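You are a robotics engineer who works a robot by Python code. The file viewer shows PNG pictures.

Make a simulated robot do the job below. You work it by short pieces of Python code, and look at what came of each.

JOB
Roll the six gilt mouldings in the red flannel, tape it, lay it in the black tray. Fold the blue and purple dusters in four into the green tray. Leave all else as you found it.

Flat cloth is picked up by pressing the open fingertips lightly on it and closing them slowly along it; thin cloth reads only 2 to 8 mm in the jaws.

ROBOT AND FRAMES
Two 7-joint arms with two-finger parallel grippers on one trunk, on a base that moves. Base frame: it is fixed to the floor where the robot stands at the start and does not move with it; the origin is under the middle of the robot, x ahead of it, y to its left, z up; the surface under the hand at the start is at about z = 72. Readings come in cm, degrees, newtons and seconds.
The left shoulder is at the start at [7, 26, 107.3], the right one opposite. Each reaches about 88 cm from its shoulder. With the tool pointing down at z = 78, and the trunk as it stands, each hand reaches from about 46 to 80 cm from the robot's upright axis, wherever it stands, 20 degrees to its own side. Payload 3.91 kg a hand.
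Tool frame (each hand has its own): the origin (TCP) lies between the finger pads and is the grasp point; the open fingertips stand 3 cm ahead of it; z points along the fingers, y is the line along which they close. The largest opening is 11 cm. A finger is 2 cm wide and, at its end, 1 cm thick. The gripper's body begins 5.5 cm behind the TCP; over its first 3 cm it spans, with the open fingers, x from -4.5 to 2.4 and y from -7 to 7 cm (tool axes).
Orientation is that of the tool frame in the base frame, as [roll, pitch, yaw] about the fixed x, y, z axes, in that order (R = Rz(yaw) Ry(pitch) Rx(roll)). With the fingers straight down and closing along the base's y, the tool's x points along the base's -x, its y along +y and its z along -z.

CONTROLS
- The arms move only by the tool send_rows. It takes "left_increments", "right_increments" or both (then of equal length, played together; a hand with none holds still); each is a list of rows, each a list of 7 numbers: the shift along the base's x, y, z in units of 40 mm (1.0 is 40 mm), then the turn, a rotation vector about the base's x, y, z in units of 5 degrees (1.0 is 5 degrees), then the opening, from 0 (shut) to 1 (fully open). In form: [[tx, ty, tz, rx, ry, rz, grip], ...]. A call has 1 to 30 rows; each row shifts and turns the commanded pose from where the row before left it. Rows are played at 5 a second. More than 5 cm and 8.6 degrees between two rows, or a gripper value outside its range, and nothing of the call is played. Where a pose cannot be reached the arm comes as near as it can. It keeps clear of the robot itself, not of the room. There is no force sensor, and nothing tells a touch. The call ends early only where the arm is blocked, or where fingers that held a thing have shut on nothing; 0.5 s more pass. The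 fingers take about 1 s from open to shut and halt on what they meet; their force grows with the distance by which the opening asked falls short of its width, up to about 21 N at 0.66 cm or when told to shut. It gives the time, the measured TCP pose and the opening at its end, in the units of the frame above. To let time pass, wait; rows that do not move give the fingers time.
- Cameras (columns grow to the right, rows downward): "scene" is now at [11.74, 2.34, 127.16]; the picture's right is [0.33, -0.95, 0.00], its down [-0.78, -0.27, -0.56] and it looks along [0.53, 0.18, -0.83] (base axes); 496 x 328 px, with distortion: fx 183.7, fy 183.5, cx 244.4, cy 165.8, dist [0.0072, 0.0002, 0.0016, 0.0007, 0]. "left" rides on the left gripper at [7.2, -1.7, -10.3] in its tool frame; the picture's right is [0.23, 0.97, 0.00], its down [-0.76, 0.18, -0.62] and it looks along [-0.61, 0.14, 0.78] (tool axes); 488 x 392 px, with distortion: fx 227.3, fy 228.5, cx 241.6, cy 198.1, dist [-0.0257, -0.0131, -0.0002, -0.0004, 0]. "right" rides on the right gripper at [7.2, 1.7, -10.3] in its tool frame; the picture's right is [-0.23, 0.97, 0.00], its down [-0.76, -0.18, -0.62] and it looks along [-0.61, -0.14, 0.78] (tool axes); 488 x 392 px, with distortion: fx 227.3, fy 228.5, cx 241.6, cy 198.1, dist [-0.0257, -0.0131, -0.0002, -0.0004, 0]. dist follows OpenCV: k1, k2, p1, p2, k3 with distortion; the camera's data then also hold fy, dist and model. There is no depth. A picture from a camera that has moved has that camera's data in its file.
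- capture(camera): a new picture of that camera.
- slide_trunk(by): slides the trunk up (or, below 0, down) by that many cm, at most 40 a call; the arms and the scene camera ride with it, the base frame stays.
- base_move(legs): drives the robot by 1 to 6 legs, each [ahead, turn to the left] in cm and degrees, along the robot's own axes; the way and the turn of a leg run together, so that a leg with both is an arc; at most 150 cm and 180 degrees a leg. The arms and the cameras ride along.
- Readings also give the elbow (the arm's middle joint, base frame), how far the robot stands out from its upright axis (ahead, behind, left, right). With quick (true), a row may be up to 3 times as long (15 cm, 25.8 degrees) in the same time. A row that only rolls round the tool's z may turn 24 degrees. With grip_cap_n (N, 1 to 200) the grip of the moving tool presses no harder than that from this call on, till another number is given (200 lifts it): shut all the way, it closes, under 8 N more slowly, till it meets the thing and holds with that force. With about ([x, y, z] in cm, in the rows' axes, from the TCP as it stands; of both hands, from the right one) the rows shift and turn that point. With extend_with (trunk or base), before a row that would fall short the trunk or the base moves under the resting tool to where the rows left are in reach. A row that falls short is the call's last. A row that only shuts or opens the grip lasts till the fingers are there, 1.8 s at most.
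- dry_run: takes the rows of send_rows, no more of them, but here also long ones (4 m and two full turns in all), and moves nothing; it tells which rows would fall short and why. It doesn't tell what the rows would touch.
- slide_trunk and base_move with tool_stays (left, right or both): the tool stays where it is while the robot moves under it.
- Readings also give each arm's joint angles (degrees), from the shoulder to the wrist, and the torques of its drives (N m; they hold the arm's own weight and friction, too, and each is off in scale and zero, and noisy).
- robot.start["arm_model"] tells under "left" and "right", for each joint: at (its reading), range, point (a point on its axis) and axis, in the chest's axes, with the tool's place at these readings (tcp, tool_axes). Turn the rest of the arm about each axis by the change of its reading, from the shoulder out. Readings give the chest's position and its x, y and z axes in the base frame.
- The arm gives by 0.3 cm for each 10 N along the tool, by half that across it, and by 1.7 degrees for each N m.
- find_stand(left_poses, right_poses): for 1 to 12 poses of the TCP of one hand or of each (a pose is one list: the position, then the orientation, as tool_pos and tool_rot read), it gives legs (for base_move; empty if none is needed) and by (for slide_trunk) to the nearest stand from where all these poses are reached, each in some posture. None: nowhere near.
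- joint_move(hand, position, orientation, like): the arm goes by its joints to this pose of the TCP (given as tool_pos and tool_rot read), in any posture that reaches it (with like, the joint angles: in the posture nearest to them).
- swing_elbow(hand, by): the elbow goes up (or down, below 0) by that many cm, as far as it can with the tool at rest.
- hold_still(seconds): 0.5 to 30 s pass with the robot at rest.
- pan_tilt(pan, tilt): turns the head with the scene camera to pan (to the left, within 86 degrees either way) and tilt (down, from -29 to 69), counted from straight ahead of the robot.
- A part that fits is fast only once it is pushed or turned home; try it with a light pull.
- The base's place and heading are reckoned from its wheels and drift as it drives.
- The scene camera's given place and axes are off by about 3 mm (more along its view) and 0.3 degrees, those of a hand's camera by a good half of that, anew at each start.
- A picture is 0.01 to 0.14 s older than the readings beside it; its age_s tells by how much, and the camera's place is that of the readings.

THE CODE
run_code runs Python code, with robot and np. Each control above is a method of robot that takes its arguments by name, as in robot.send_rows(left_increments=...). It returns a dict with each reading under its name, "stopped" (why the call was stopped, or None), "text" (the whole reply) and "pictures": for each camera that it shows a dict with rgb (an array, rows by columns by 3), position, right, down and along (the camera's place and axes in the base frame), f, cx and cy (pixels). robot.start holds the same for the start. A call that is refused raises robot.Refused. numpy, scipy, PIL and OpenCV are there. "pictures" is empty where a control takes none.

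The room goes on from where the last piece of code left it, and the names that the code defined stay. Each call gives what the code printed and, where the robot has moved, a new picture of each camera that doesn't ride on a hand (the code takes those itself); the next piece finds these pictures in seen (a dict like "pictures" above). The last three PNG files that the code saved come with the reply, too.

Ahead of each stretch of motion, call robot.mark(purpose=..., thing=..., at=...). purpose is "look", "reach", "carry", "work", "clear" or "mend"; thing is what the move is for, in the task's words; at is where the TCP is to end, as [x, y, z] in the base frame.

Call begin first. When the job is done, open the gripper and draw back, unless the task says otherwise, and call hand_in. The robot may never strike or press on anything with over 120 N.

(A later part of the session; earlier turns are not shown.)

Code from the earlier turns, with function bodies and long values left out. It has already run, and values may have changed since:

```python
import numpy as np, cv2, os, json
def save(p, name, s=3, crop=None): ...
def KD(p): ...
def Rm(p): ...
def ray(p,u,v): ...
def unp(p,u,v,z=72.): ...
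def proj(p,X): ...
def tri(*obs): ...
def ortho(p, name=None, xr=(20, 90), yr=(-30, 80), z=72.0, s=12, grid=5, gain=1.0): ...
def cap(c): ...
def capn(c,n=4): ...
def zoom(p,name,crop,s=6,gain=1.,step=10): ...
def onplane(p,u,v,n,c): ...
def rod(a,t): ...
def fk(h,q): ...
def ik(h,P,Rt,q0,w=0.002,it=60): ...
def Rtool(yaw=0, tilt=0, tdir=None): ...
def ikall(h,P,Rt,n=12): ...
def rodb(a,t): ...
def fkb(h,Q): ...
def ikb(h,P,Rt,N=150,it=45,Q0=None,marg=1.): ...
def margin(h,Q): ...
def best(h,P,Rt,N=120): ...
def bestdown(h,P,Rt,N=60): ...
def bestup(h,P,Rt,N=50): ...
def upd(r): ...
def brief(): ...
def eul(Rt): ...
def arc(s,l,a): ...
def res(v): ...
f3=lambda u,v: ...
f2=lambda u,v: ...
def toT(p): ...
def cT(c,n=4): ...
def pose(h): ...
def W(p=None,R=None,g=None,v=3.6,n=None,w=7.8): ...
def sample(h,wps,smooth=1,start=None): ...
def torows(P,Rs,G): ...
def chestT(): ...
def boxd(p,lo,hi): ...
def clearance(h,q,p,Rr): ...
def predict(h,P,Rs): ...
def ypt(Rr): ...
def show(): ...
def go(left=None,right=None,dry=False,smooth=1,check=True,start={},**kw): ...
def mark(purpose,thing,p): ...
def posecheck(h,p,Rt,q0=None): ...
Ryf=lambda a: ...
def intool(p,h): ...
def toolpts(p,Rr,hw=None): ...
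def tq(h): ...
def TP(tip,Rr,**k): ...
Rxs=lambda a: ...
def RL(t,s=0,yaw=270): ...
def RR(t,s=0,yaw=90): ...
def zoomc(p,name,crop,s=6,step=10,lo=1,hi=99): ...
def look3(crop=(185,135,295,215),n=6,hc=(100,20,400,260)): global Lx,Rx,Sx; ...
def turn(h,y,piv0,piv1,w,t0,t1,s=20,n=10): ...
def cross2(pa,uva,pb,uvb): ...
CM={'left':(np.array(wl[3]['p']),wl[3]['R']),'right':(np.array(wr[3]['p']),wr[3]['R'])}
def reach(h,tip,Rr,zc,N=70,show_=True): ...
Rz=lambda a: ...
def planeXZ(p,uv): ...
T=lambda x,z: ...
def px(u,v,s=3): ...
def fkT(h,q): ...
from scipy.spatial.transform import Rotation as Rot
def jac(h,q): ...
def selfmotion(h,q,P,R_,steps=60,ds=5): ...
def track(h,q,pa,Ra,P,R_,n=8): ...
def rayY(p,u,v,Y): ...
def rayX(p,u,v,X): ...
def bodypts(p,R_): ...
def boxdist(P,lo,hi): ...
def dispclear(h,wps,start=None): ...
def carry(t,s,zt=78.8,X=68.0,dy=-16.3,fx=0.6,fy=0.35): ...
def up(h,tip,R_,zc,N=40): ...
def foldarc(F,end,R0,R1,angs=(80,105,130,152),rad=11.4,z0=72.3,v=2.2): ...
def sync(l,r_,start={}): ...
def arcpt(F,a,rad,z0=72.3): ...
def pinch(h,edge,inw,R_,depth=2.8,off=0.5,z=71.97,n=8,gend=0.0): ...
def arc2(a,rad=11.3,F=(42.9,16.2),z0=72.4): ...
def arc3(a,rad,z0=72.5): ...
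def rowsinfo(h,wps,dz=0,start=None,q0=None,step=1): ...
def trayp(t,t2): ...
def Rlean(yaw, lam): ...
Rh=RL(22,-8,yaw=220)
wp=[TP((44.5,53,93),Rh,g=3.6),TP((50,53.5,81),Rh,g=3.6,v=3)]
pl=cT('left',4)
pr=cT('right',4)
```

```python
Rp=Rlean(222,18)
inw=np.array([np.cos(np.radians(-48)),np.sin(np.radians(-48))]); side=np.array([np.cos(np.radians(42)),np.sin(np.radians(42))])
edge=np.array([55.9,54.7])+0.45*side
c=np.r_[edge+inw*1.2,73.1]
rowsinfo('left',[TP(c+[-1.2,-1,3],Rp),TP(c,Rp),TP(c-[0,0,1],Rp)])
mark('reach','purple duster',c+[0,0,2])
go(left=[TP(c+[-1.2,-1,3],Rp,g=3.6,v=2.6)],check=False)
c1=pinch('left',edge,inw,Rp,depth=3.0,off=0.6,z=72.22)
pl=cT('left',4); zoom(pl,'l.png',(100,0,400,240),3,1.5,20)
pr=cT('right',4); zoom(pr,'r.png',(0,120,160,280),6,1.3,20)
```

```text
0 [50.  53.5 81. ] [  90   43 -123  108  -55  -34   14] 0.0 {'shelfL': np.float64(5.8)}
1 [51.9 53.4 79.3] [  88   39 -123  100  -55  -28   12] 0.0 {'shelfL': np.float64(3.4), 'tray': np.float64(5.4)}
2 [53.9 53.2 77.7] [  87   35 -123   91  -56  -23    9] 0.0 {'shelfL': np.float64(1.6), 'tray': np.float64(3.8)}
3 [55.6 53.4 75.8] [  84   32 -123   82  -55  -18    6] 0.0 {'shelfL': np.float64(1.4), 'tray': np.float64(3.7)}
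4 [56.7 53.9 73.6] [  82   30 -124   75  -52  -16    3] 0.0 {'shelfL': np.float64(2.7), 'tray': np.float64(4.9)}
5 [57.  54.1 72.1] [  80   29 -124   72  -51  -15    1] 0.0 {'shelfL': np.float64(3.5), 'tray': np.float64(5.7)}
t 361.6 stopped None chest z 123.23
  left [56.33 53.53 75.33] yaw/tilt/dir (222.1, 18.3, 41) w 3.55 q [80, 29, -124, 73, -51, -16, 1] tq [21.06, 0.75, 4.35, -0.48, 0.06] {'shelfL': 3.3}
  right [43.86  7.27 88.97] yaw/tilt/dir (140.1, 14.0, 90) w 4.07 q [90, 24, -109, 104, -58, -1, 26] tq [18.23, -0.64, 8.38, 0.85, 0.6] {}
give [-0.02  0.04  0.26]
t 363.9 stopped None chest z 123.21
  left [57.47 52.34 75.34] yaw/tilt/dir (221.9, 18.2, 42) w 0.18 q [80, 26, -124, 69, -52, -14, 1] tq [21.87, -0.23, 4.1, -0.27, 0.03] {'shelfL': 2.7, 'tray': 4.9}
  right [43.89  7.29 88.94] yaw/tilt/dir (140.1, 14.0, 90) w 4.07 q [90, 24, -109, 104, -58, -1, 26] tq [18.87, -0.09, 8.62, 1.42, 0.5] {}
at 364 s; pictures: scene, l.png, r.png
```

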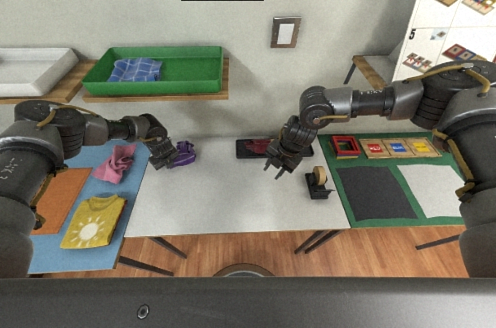

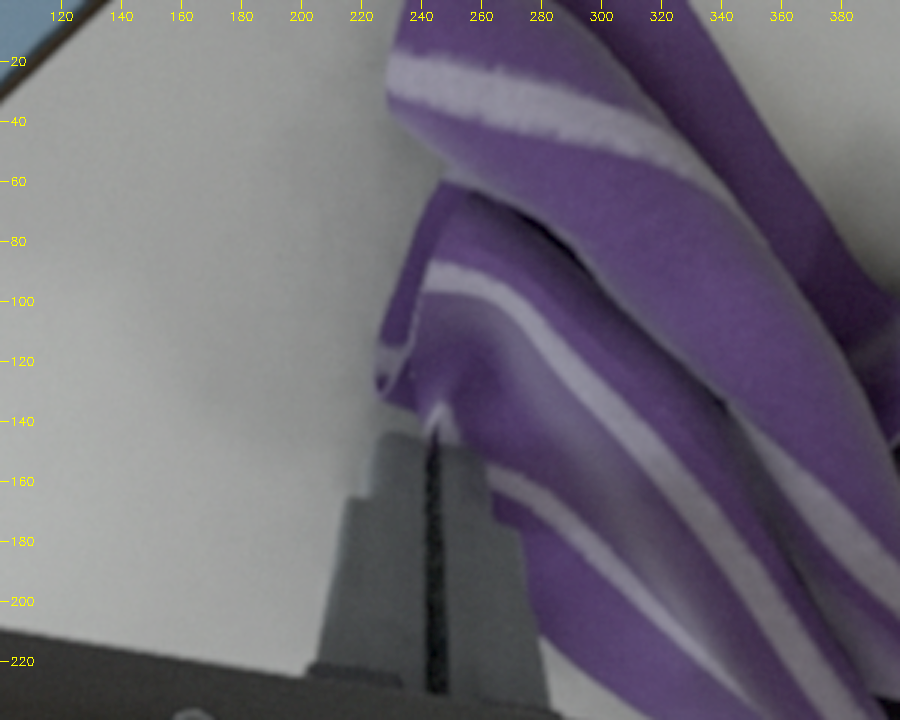

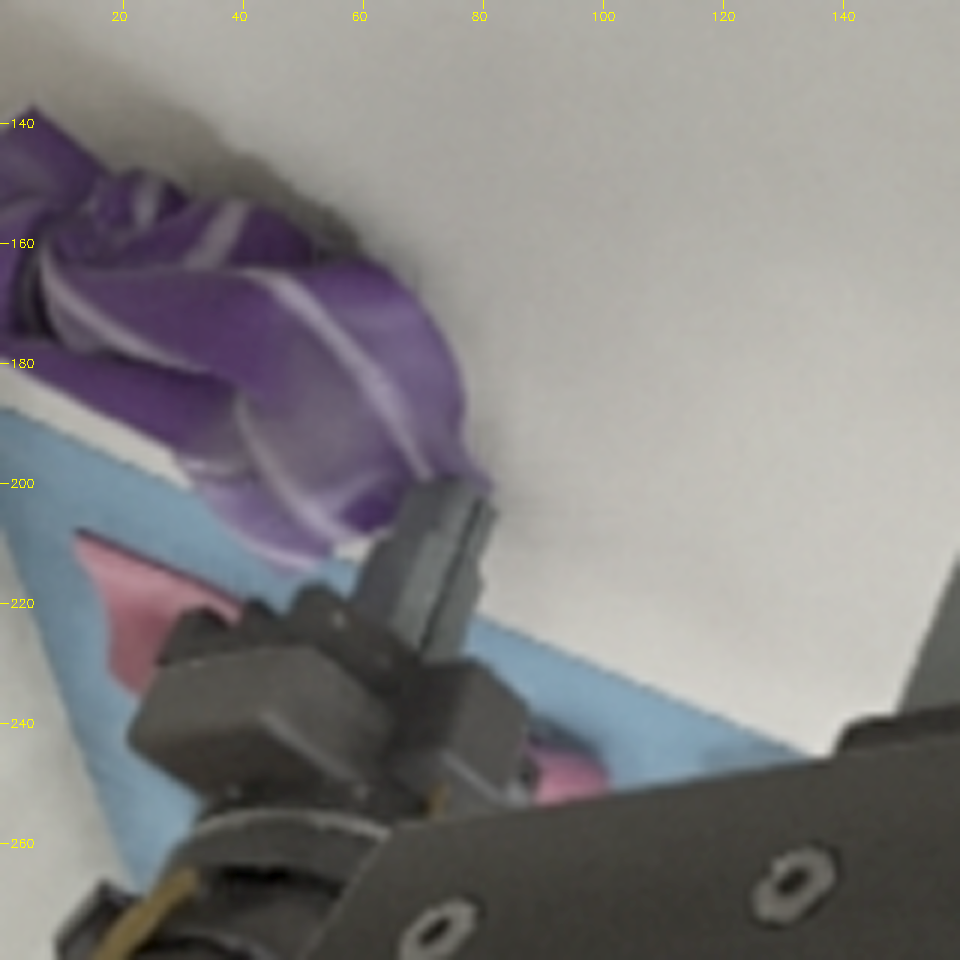

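```python
Rhang=RL(5,8,yaw=270)
wp=[TP((54.5,51,75.5),RL(20,-6,yaw=228),v=2.2),TP((46,44,86),RL(18,0,yaw=250),v=3.2),TP((42.5,33,102),RL(10,5,yaw=268),v=3.2),TP((42,26,115),Rhang,v=2.6)]
rowsinfo('left',wp,step=2,start=CM['left'])
go(left=wp,dry=True,start={'left':CM['left']})
```

```text
0 [58.1 52.9 72.2] [  80   26 -123   69  -51  -14    1] 0.0 {'shelfL': np.float64(2.9), 'tray': np.float64(5.1)}
2 [55.7 51.6 74.4] [  81   34 -121   84  -49  -23    9] 0.0 {'shelfL': np.float64(3.4), 'tray': np.float64(5.7)}
4 [52.8 49.6 77.6] [  84   38 -118   97  -53  -28   21] 0.0 {'shelfL': np.float64(3.5), 'tray': np.float64(5.6)}
6 [49.4 46.8 81.8] [  87   39 -115  108  -61  -28   40] 0.0 {'shelfL': np.float64(4.9)}
8 [46.3 44.  86. ] [  91   39 -112  119  -68  -27   59] 0.0 {}
10 [45.  40.9 90.6] [  96   35 -109  123  -73  -19   73] 0.0 {}
12 [44.  37.7 95.1] [ 102   32 -105  125  -75  -10   84] 0.0 {}
14 [43.  34.6 99.7] [ 107   29 -101  125  -76   -1   94] 0.0 {}
16 [ 42.4  31.8 104.2] [111  26 -97 123 -77   7  98] 0.0 {}
18 [ 42.2  29.5 108.5] [116  23 -94 119 -78  15  99] 0.0 {}
20 [ 42.1  27.2 112.8] [119  21 -92 114 -79  22  98] 0.0 {}
rows {'left': 21}
 pred left err 0.0 margin 4 {'shelfL': 2.9, 'tray': 5.1, 'table': 6.9} q [121, 19, -91, 111, -80, 25, 98]
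every row is in reach
at 364 s; pictures: scene
```

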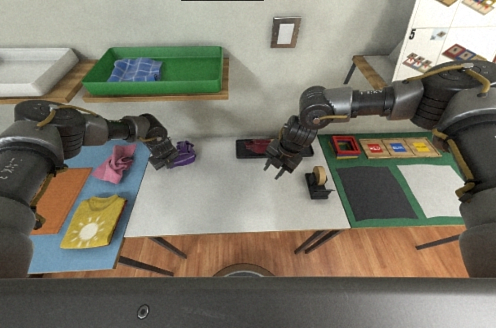

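```python
Rv=RR(10,55,90)
wr=[W(pose('right')[0],pose('right')[1],n=8),TP((42,9,92),Rv,g=4,n=13)]
rowsinfo('right',wr,step=3)
go(left=wp,right=wr,dry=True,start={'left':CM['left']})
for lean in (60,75):
  for yw in (60,90,120):
    st=(np.array([42,9,92.])-3*Rv[:,2],Rv)
    print(lean,yw); rowsinfo('right',[TP((42,9,92),Rv),TP((42,24,88),RR(10,lean,yw),n=8)],step=100)
    P,Rs,_=sample('right',[TP((42,9,92),Rv),TP((42,24,88),RR(10,lean,yw),n=8)])
    predict('right',P,Rs)
```

```text
0 [43.9  8.  86. ] [  90   24 -109  104  -58   -1   26] 0.0 {}
3 [43.9  8.  86. ] [  90   24 -109  104  -58   -1   26] 0.0 {}
6 [43.9  8.  86. ] [  90   24 -109  104  -58   -1   26] 0.0 {}
9 [43.7  8.1 86.4] [  90   26 -108  104  -56    0   28] 0.0 {}
12 [43.1  8.4 87.7] [  86   33 -104  106  -51    3   33] 0.0 {}
15 [42.7  8.7 89.1] [  82   39 -100  108  -44    6   38] 0.0 {}
18 [42.3  8.9 90.5] [ 77  45 -96 111 -37   7  44] 0.0 {}
21 [42.  9. 92.] [ 71  49 -93 114 -28   7  50] 0.0 {}
rows {'left': 21, 'right': 21}
 pred left err 0.0 margin 4 {'shelfL': 2.9, 'tray': 5.1, 'table': 6.9} q [121, 19, -91, 111, -80, 25, 98]
 pred right err 0.0 margin 26 {} q [71, 49, -93, 114, -28, 7, 50]
every row is in reach
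60 60
0 [43.9  8.  86. ] [  90   24 -109  104  -58   -1   26] 0.0 {}
 pred right err 0.0 margin 26 {} q [62, 29, -90, 104, -24, -3, 79]
60 90
0 [43.9  8.  86. ] [  90   24 -109  104  -58   -1   26] 0.0 {}
 pred right err 0.0 margin 26 {} q [64, 29, -93, 104, -21, -2, 50]
60 120
0 [43.9  8.  86. ] [  90   24 -109  104  -58   -1   26] 0.0 {}
 pred right err 0.0 margin 26 {} q [66, 29, -97, 104, -19, -2, 21]
75 60
0 [43.9  8.  86. ] [  90   24 -109  104  -58   -1   26] 0.0 {}
 pred right err 0.0 margin 26 {} q [54, 30, -88, 97, -14, 14, 70]
75 90
0 [43.9  8.  86. ] [  90   24 -109  104  -58   -1   26] 0.0 {}
 pred right err 0.0 margin 26 {} q [56, 30, -91, 97, -11, 14, 41]
75 120
0 [43.9  8.  86. ] [  90   24 -109  104  -58   -1   26] 0.0 {}
 pred right err 0.0 margin 26 {} q [58, 30, -95, 97, -8, 14, 13]
at 364 s; pictures: scene
```

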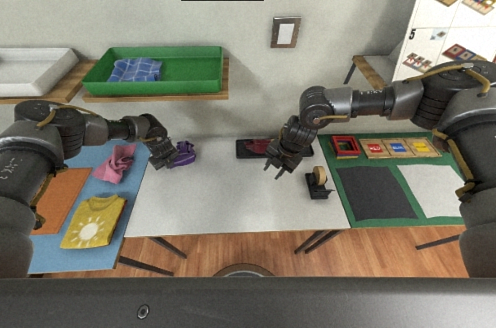

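```python
mark('work','purple duster: lift by a corner to open it',(42,26.4,118))
go(left=wp,right=wr,start={'left':CM['left']})
import time; time.sleep(2.0)
ps=cT('scene',4); zoom(ps,'s.png',(150,20,330,230),5,1.2,20)
pr=cT('right',3); save(pr,'r.png',2)
pl=cT('left',3); save(pl,'l.png',2)
```

```text
t 369.3 stopped None chest z 123.29
  left [ 41.7   26.36 118.1 ] yaw/tilt/dir (269.7, 9.2, -57) w 0.18 q [128, 18, -101, 112, -70, 28, 100] tq [19.47, 0.29, 6.18, -3.51, 0.1] {}
  right [41.78  6.53 93.77] yaw/tilt/dir (95.6, 55.4, 83) w 4.07 q [71, 49, -92, 114, -29, 7, 50] tq [15.59, 1.75, 9.1, 3.21, 1.7] {}
at 373 s; pictures: scene, s.png, r.png, l.png
```

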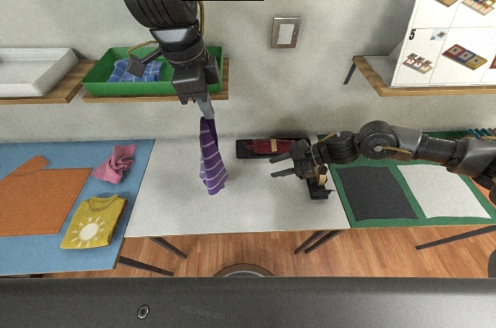

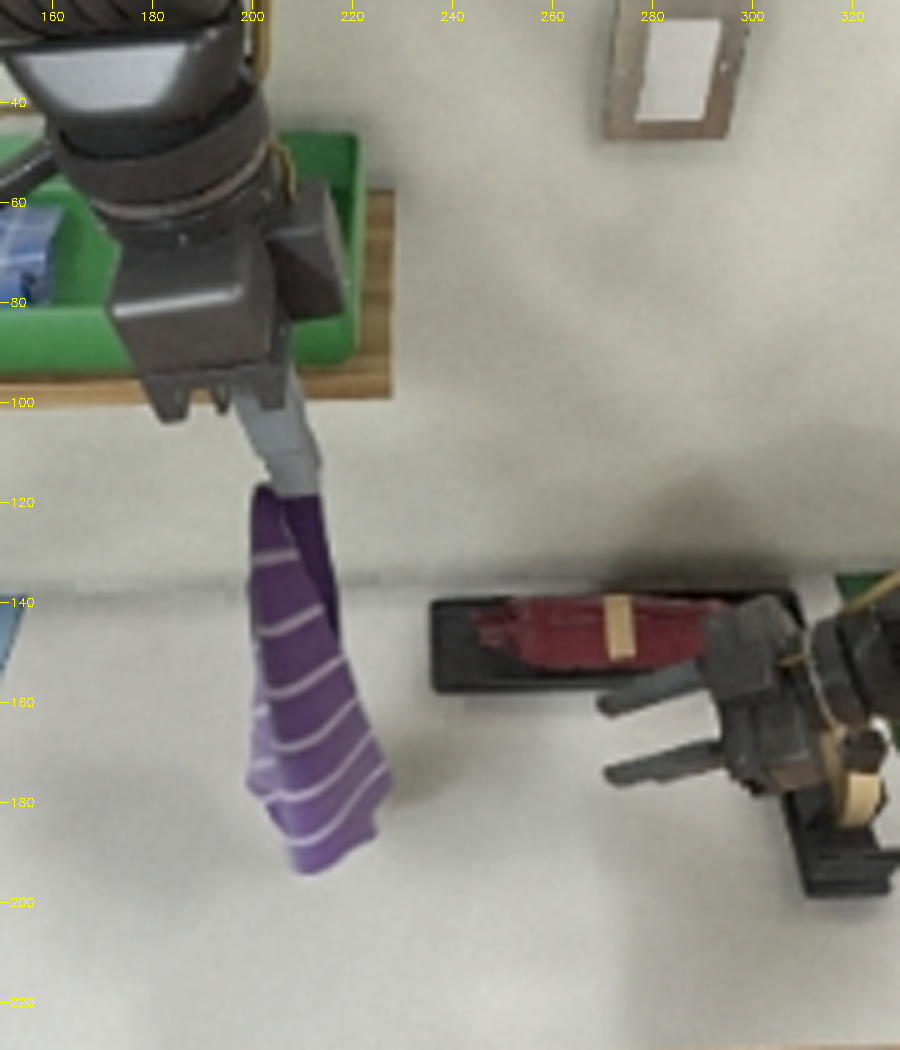

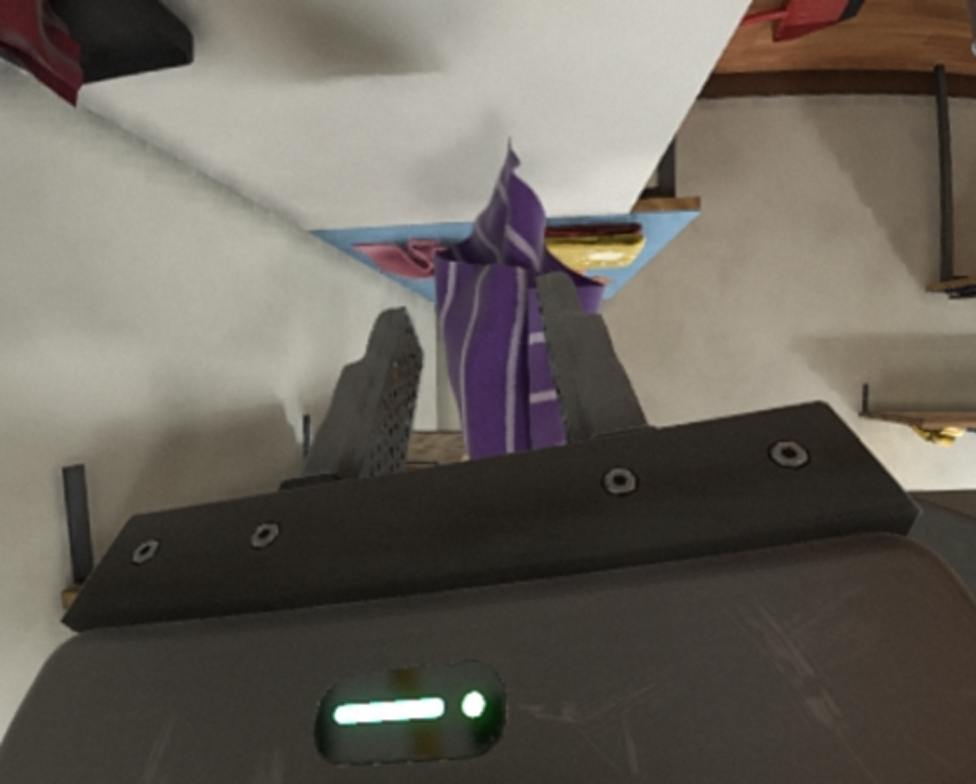

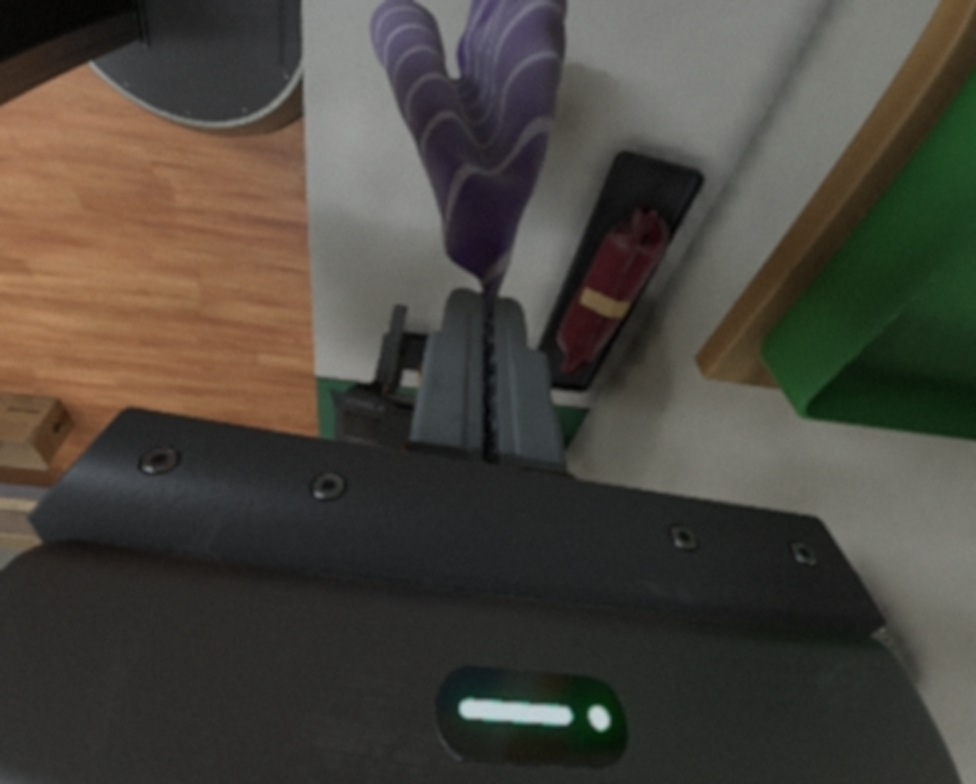

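```python
pr0=pr
pr=cT('right',4); ps=cT('scene',6)
print(np.abs(pr['rgb'].astype(float)-pr0['rgb'])[60:230,200:320].mean())
im=zoom(pr,'r.png',(195,55,325,235),6,1.5,10)
zoom(ps,'s.png',(185,110,245,205),11,1.4,5)
```

```text
6.7540522875816995
at 374 s; pictures: r.png, s.png
```

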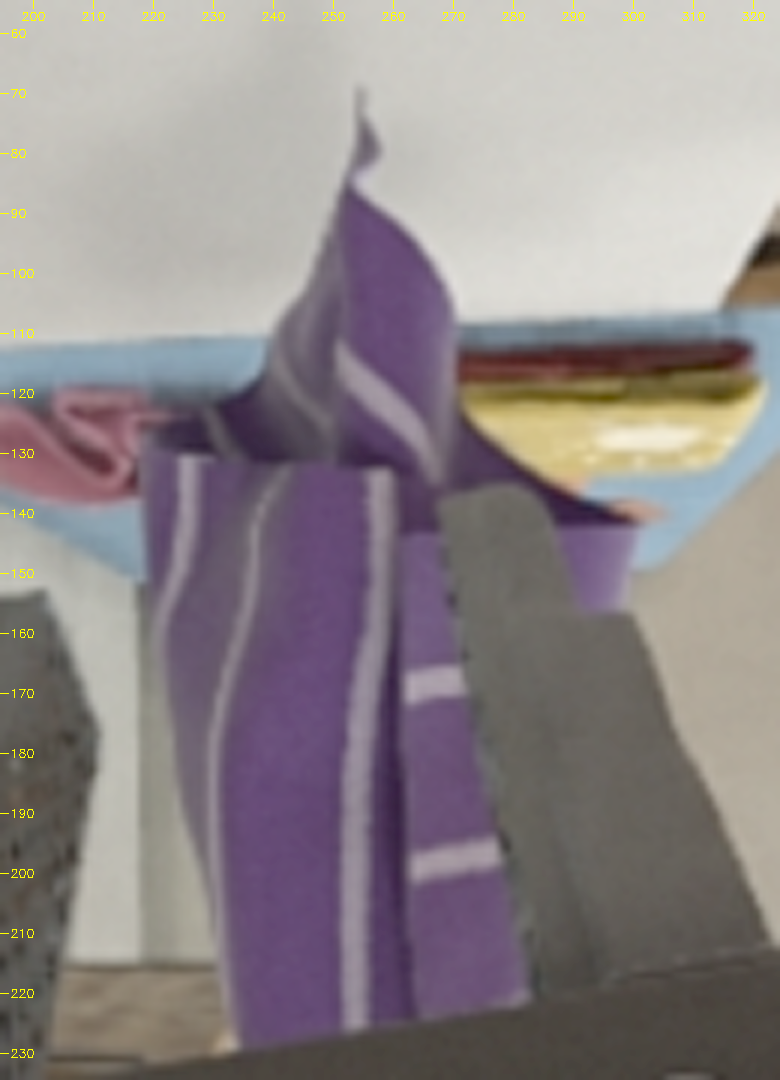

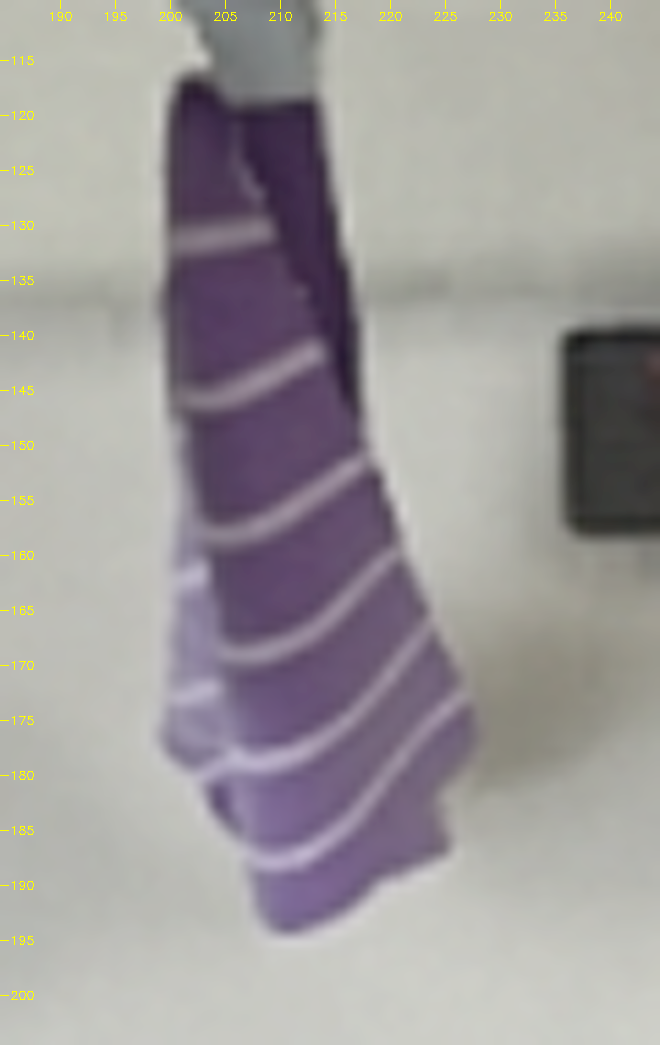

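```python
for a,b in [((261,143),(228,177)),((262,168.5),(227,172.5)),((263,199),(223.5,166)),((300,142),(210,194)),((254.5,69),(225.5,187))]:
    X,e=tri((pr,*a),(ps,*b)); print(X.round(2),e)
# rays
for a in [(260,133),(218,126),(261,143)]:
    o,d=ray(pr,*a); print(a,[ (o+d*(y-o[1])/d[1]).round(1) for y in (20,23,26,29)])
print(pr['position'])
```

```text
[41.37 24.   88.34] [0.04, 0.04]
[41.21 24.09 91.61] [0.1, 0.1]
[41.1  24.87 95.66] [0.13, 0.13]
[35.57 30.04 87.32] [0.09, 0.09]
[42.55 25.68 78.24] [0.31, 0.31]
(260, 133) [array([41.4, 20. , 87.9]), array([41.5, 23. , 87.3]), array([41.6, 26. , 86.6]), array([41.7, 29. , 86. ])]
(218, 126) [array([46.2, 20. , 86.9]), array([46.9, 23. , 86.2]), array([47.6, 26. , 85.4]), array([48.3, 29. , 84.7])]
(261, 143) [array([41.3, 20. , 89. ]), array([41.4, 23. , 88.5]), array([41.5, 26. , 88. ]), array([41.6, 29. , 87.5])]
[40.22 -6.23 93.48]
at 374 s; pictures: none, as the robot has not moved
```

```python
print([ (j['range']) for j in robot.start['arm_model']['left']['joints']] if 'joints' in robot.start['arm_model']['left'] else robot.start['arm_model']['left'].keys())
for a in [(227,172.5),(223,175.5),(220,179),(215,185.5),(210,188)]: print(unp(ps,*a,91.3).round(1))
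Rh2=RL(5,8,yaw=222)
Rg=RR(3,72,90)
wl=[TP((42,26,115),Rh2,n=10)]
wr=[TP((41,15,90.3),Rg,g=3.0,n=10)]
go(left=wl,right=wr,dry=True)
```

```text
dict_keys(['at', 'range', 'point', 'axis', 'slides', 'tcp', 'tool_axes'])
[41.3 24.1 91.3]
[40.1 25.4 91.3]
[38.8 26.4 91.3]
[36.4 27.9 91.3]
[35.6 29.4 91.3]
rows {'left': 10, 'right': 10}
 pred left err 0.0 margin 14 {} q [130, 18, -104, 112, -66, 29, 52]
 pred right err 0.0 margin 30 {} q [59, 43, -90, 104, -17, 19, 49]
every row is in reach
at 374 s; pictures: scene
```

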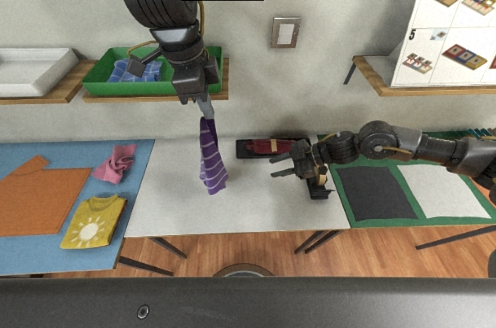

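```python
print(robot.start['arm_model']['left']['range'],robot.start['arm_model']['right']['range'])
mark('reach','purple duster: second corner',(41,12.2,91.2))
go(left=wl,right=wr)
time.sleep(2.5)
pr=cT('right',3); ps=cT('scene',5)
zoom(pr,'r.png',(170,0,370,240),4,1.5,20)
zoom(ps,'s.png',(180,110,260,205),11,1.4,5)
```

```text
[[-66.0, 170.0], [-23.0, 147.0], [-147.0, 147.0], [2.0, 144.0], [-84.0, 84.0], [-115.0, 115.0], [-172.0, 172.0]] [[-66.0, 170.0], [-23.0, 147.0], [-147.0, 147.0], [2.0, 144.0], [-84.0, 84.0], [-115.0, 115.0], [-172.0, 172.0]]
t 376.0 stopped None chest z 123.28
  left [ 41.77  26.44 117.93] yaw/tilt/dir (221.5, 9.6, -59) w 0.18 q [130, 18, -104, 112, -66, 28, 52] tq [18.75, 0.75, 6.2, -3.41, 0.13] {}
  right [40.94 12.18 91.21] yaw/tilt/dir (92.0, 72.0, 89) w 3.18 q [60, 43, -91, 104, -16, 19, 49] tq [14.77, 2.18, 9.13, 4.24, 1.72] {}
at 378 s; pictures: scene, r.png, s.png
```

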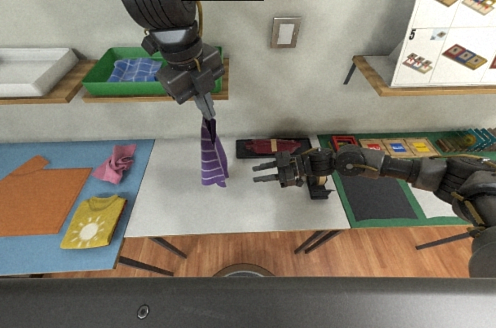

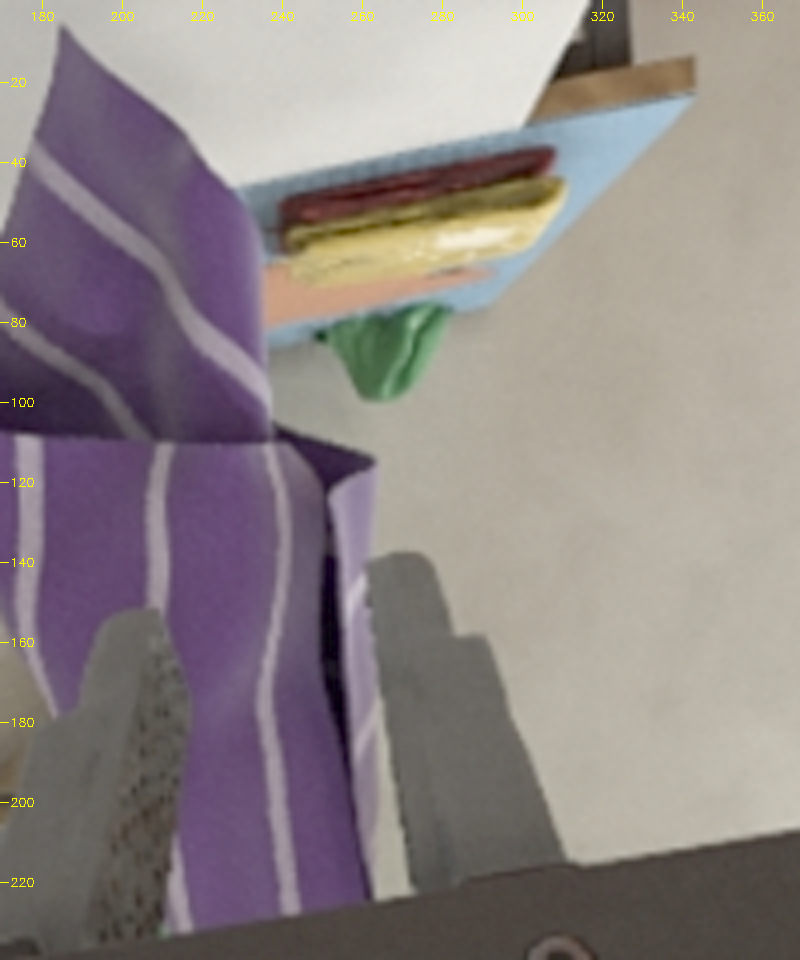

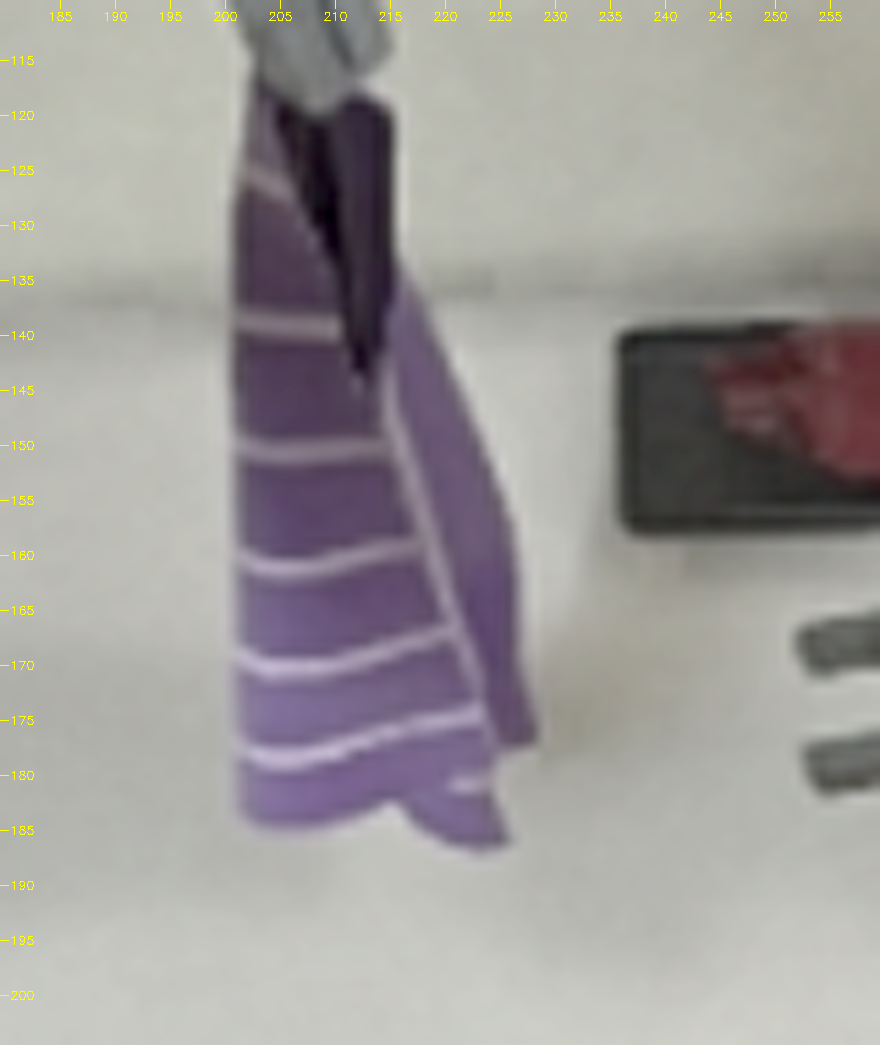

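```python
pr=cT('right',5); ps=cT('scene',8)
zoom(pr,'r.png',(130,85,290,235),6,1.8,10)
zoom(ps,'s.png',(198,140,238,192),20,1.4,2)
for a,b in [((252,122),(224.5,179.5)),((256,152),(223.5,174)),((258,192),(221,167)),((263,115),(203,184)),((236,110.5),(224.5,177.5)),((209,110),(228,177)),((184.5,6),(225.7,186))]:
    X,e=tri((pr,*a),(ps,*b)); print(a,X.round(2),e)
print(pr['position'])
```

```text
(252, 122) [40.31 25.18 88.38] [0.0, 0.0]
(256, 152) [40.42 25.24 91.61] [0.08, 0.08]
(258, 192) [40.58 25.54 96.13] [0.29, 0.29]
(263, 115) [38.98 32.55 88.03] [0.01, 0.01]
(236, 110.5) [41.87 25.35 87.02] [0.08, 0.08]
(209, 110) [43.64 24.09 86.09] [0.82, 0.82]
(184.5, 6) [44.71 25.86 76.59] [0.41, 0.41]
[39.44 -0.01 87.4 ]
at 378 s; pictures: r.png, s.png
```

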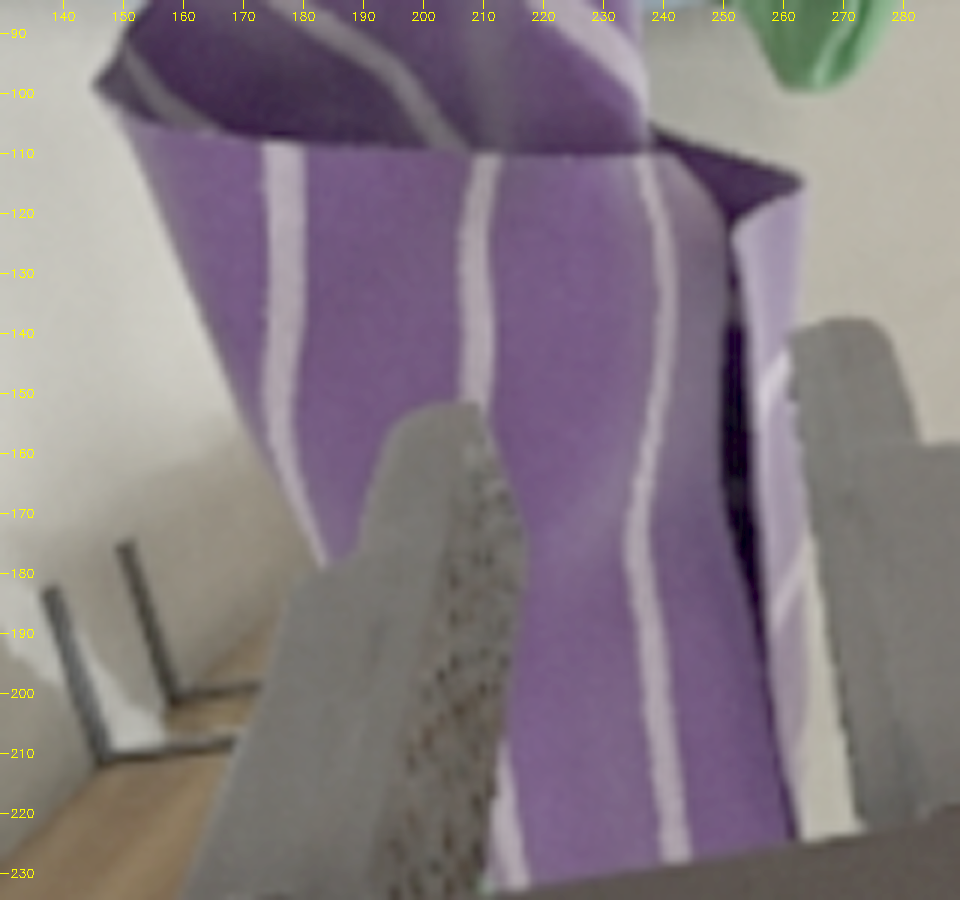

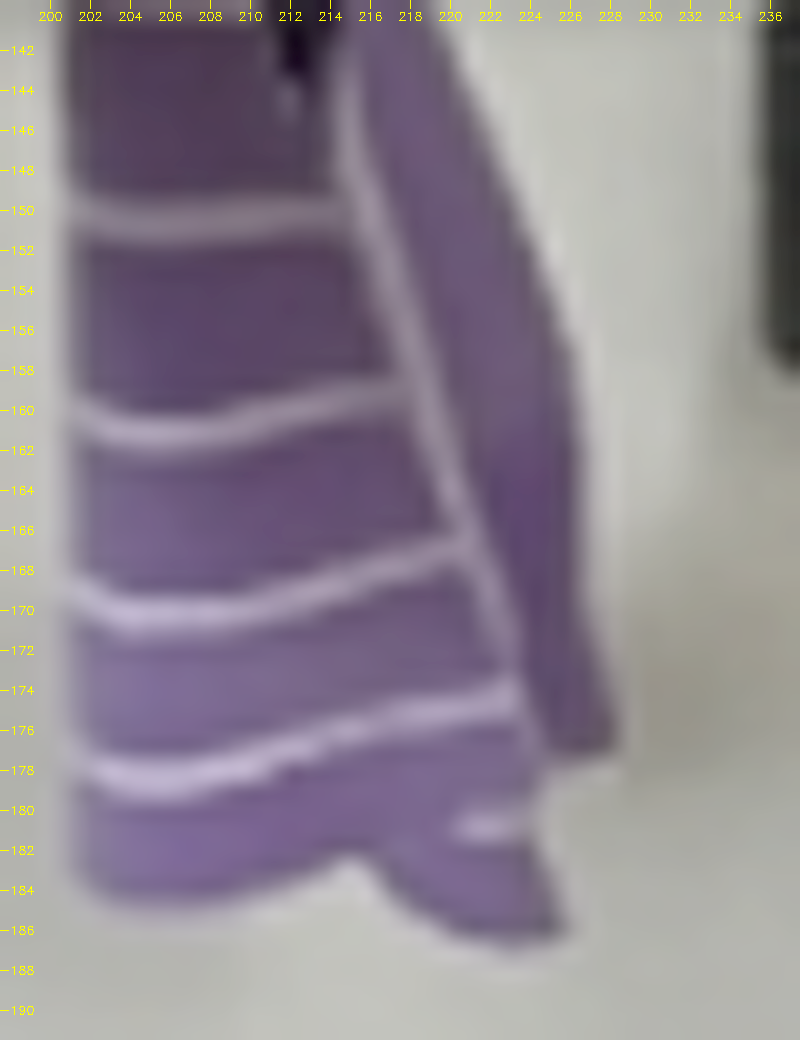

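```python
Rg2=Rz(9)@Rg
d=np.array([np.cos(np.radians(99)),np.sin(np.radians(99)),0]); nrm=np.array([np.cos(np.radians(9)),np.sin(np.radians(9)),0])
C=np.array([40.33,25.2,89.5])
tipg=C+2.1*d+(0.22-1.59)*nrm
print(tipg,Rg2.round(2))
mark('reach','purple duster: second corner',tipg-3*Rg2[:,2])
go(right=[TP(tipg-5*d+[0,0,0.4],Rg2,g=3.0,v=2.2),TP(tipg,Rg2,g=3.0,v=1.0)])
pr=cT('right',3); ps=cT('scene',5)
zoom(pr,'r.png',(130,40,330,235),5,1.8,10)
zoom(ps,'s.png',(195,140,265,200),14,1.4,5)
```

```text
[38.65 27.06 89.5 ] [[ 0.1  -0.99 -0.13]
 [-0.3  -0.16  0.94]
 [-0.95 -0.05 -0.31]]
t 379.9 stopped None chest z 123.19
  left [ 41.74  26.53 117.98] yaw/tilt/dir (221.6, 9.6, -59) w 0.18 q [130, 18, -104, 112, -66, 29, 52] tq [19.72, 0.5, 6.02, -3.42, 0.13] {}
  right [39.06 24.23 90.35] yaw/tilt/dir (100.8, 72.2, 98) w 3.18 q [61, 26, -93, 98, -18, 17, 49] tq [16.16, -0.12, 9.13, 4.51, 1.73] {}
at 381 s; pictures: scene, r.png, s.png
```

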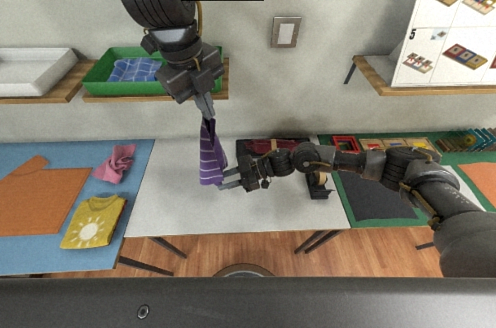

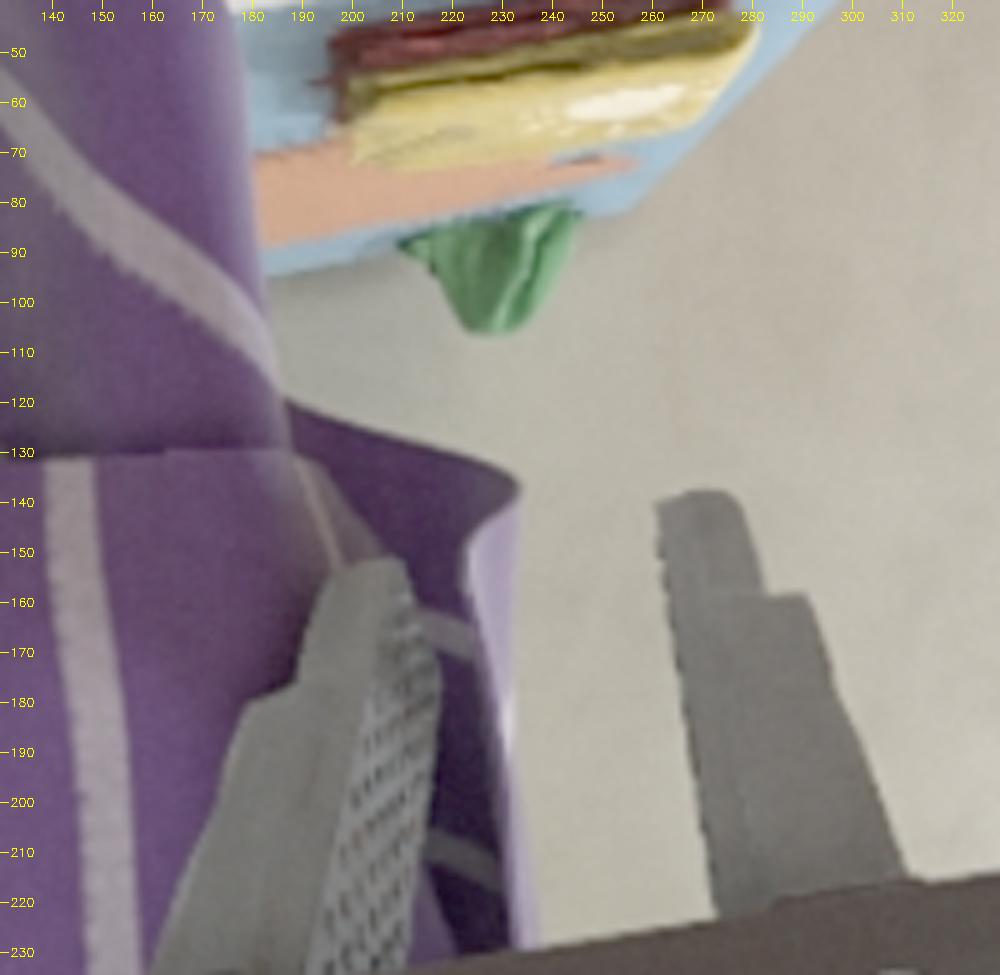

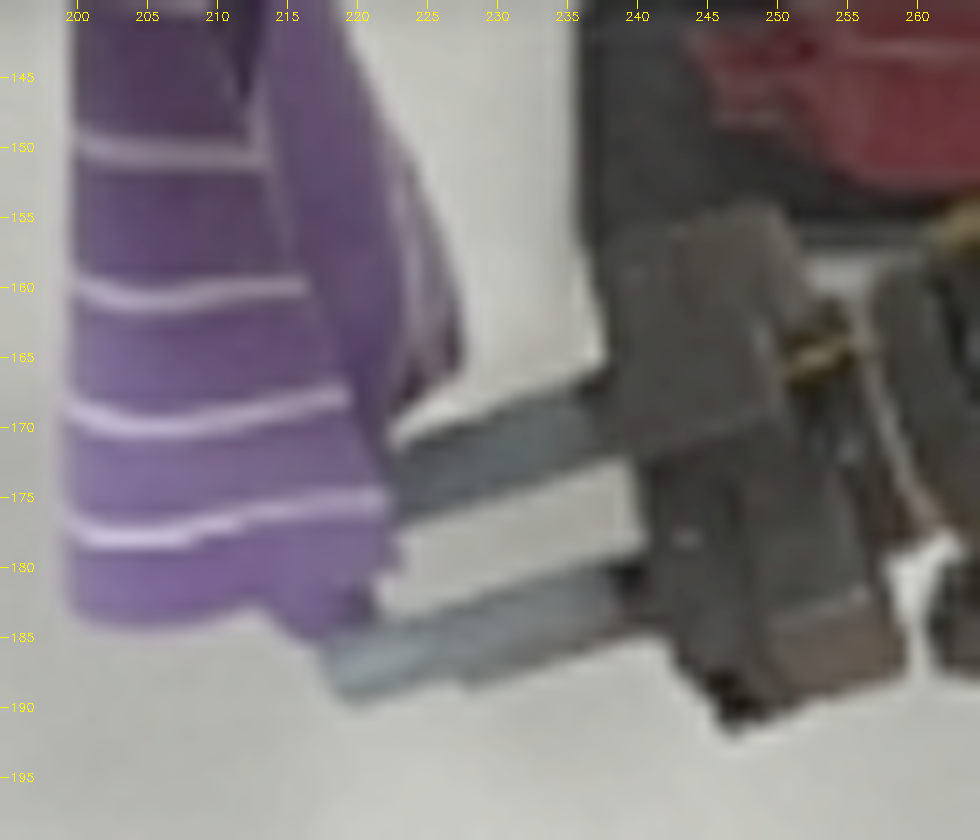

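```python
X,e=tri((pr,223,149),(ps,223.2,180.3)); p,Rr=pose('right'); print(X.round(2),e,(Rr.T@(X-p)).round(2))
X,e=tri((pr,231,185),(ps,222,175)); print(X.round(2),e,(Rr.T@(X-p)).round(2))
```

```text
[39.83 25.63 88.36] [0.12, 0.12] [ 1.55 -0.87  1.83]
[40.05 25.86 90.88] [0.44, 0.44] [-0.89 -1.24  1.25]
at 381 s; pictures: none, as the robot has not moved
```

```python
tip2=tipg+0.8*Rg2[:,2]+[0,0,-0.15]
go(right=[TP(tip2,Rg2,g=1.8,n=2),TP(tip2,Rg2,g=0,n=4)],smooth=0)
pr=cT('right',3); ps=cT('scene',5)
zoom(pr,'r.png',(130,40,330,235),5,1.8,10)
zoom(ps,'s.png',(195,140,265,200),14,1.4,5)
```

```text
t 384.3 stopped None chest z 123.19
  left [ 41.74  26.5  117.97] yaw/tilt/dir (221.6, 9.6, -59) w 0.18 q [130, 18, -104, 112, -66, 29, 52] tq [19.59, 0.35, 5.78, -3.18, 0.1] {}
  right [38.95 24.94 90.05] yaw/tilt/dir (101.5, 72.0, 98) w 0.18 q [61, 25, -93, 97, -18, 16, 49] tq [16.7, -0.49, 9.13, 4.71, 1.66] {}
at 384 s; pictures: scene, r.png, s.png
```

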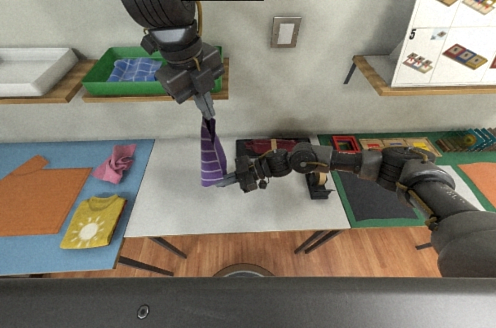

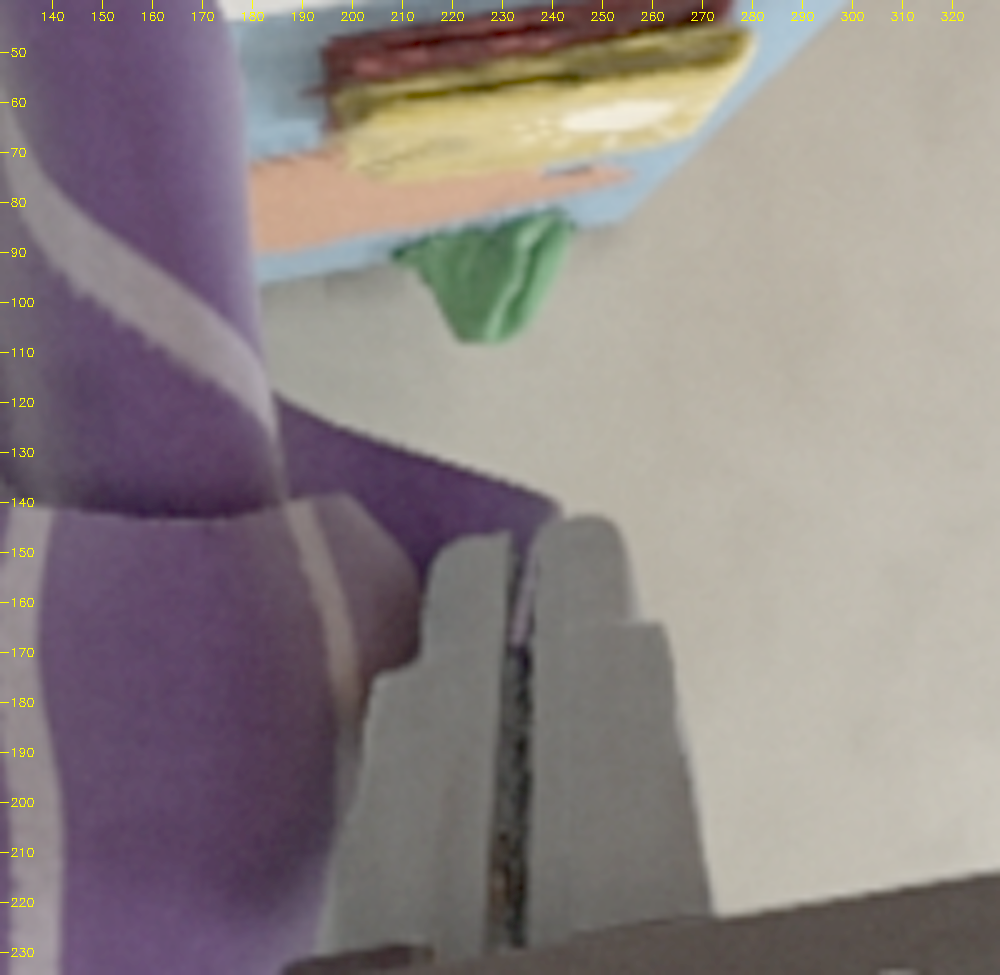

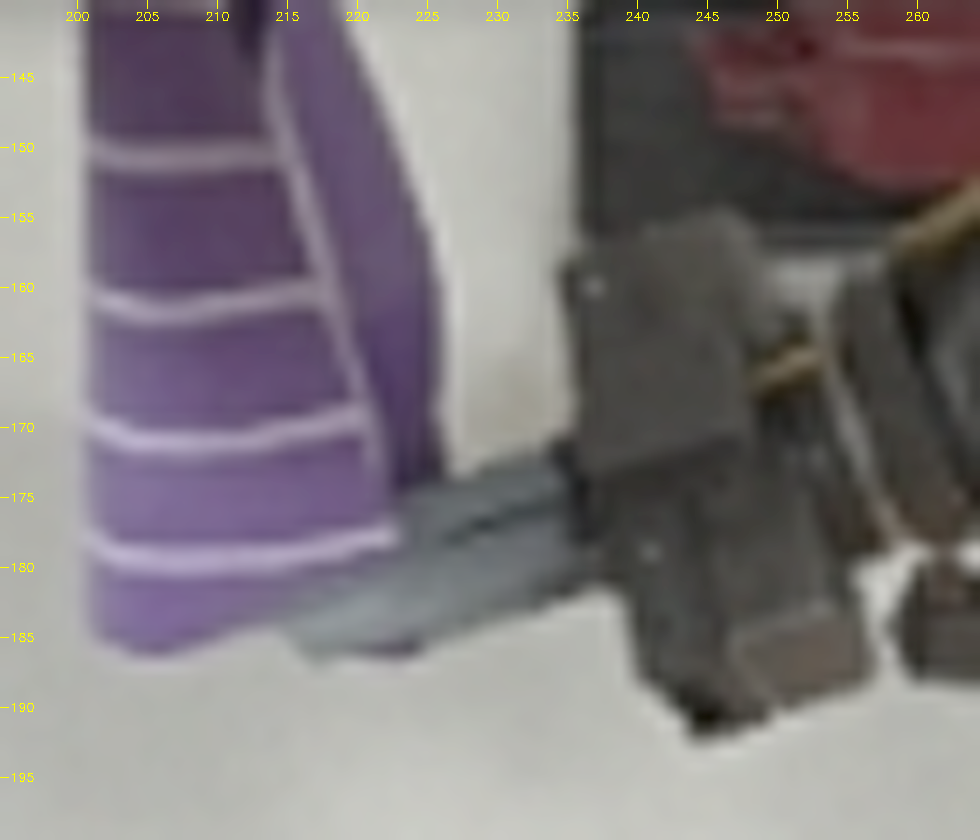

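```python
from scipy.spatial.transform import Slerp
def tipof(h):
    p,Rr=pose(h); return p+3*Rr[:,2]
def sl(Ra,Rb,s): return Slerp([0,1],Rot.from_matrix([Ra,Rb]))(s).as_matrix()
L0,R0_=tipof('left'),tipof('right'); RL0,RR0=pose('left')[1],pose('right')[1]
RLe=RL(12,5,yaw=305); RRe=RR(12,5,90)
m0=(L0+R0_)/2; m1=np.array([38,20.,104]); v0=(L0-R0_); d0=np.linalg.norm(v0); v0/=d0; print(d0)
wl=[];wr=[]
N=15
for i in range(1,N+1):
    s=i/N; ss=s*s*(3-2*s)*0.5+0.5*s
    ang=np.arccos(v0@[0,1,0]); v=(np.sin((1-ss)*ang)*v0+np.sin(ss*ang)*np.array([0,1,0]))/np.sin(ang)
    dd=d0+(25.6-d0)*ss-1.0*np.sin(np.pi*ss)
    m=m0+(m1-m0)*ss+np.array([0,0,2.5*np.sin(np.pi*ss)])
    wl.append(TP(m+v*dd/2,sl(RL0,RLe,ss),n=1,v=4.9,w=8.5)); wr.append(TP(m-v*dd/2,sl(RR0,RRe,ss),n=1,v=4.9,w=8.5))
wl,wr=sync(wl,wr)
rowsinfo('left',wl,step=3); rowsinfo('right',wr,step=3)
go(wl,wr,dry=True,smooth=0)
```

```text
26.172726444847378
0 [ 42.   26.1 115. ] [ 130   18 -104  112  -66   29   52] 0.0 {}
3 [ 41.6  28.2 116. ] [ 131   22 -103  115  -67   28   64] 0.0 {}
6 [ 40.8  30.8 115.6] [ 131   26 -102  121  -69   26   84] 0.0 {}
9 [ 39.8  32.7 112.6] [ 129   29 -102  128  -69   20  107] 0.0 {}
12 [ 38.8  33.2 108. ] [ 125   28 -104  134  -68   11  131] 0.0 {}
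15 [ 38.   32.8 104. ] [ 120   25 -106  136  -68    4  148] 0.0 {}
0 [38.5 27.8 89.1] [ 61  25 -93  97 -18  17  49] 0.0 {}
3 [38.3 23.5 91.1] [ 68  31 -94 108 -25   6  56] 0.0 {}
6 [38.  17.8 94.5] [ 80  35 -95 120 -39  -3  69] 0.0 {}
9 [37.9 12.5 98.4] [ 95  33 -96 128 -55  -5  87] 0.0 {}
12 [ 37.9   8.9 101.7] [107  27 -97 132 -67  -1 102] 0.0 {}
15 [ 38.    7.2 104. ] [114  21 -99 132 -74   4 109] 0.0 {}
rows {'left': 15, 'right': 15}
 pred left err 0.0 margin 7 {} q [120, 25, -106, 136, -68, 4, 148]
 pred right err 0.0 margin 9 {} q [114, 21, -99, 132, -74, 4, 109]
every row is in reach
at 384 s; pictures: scene
```

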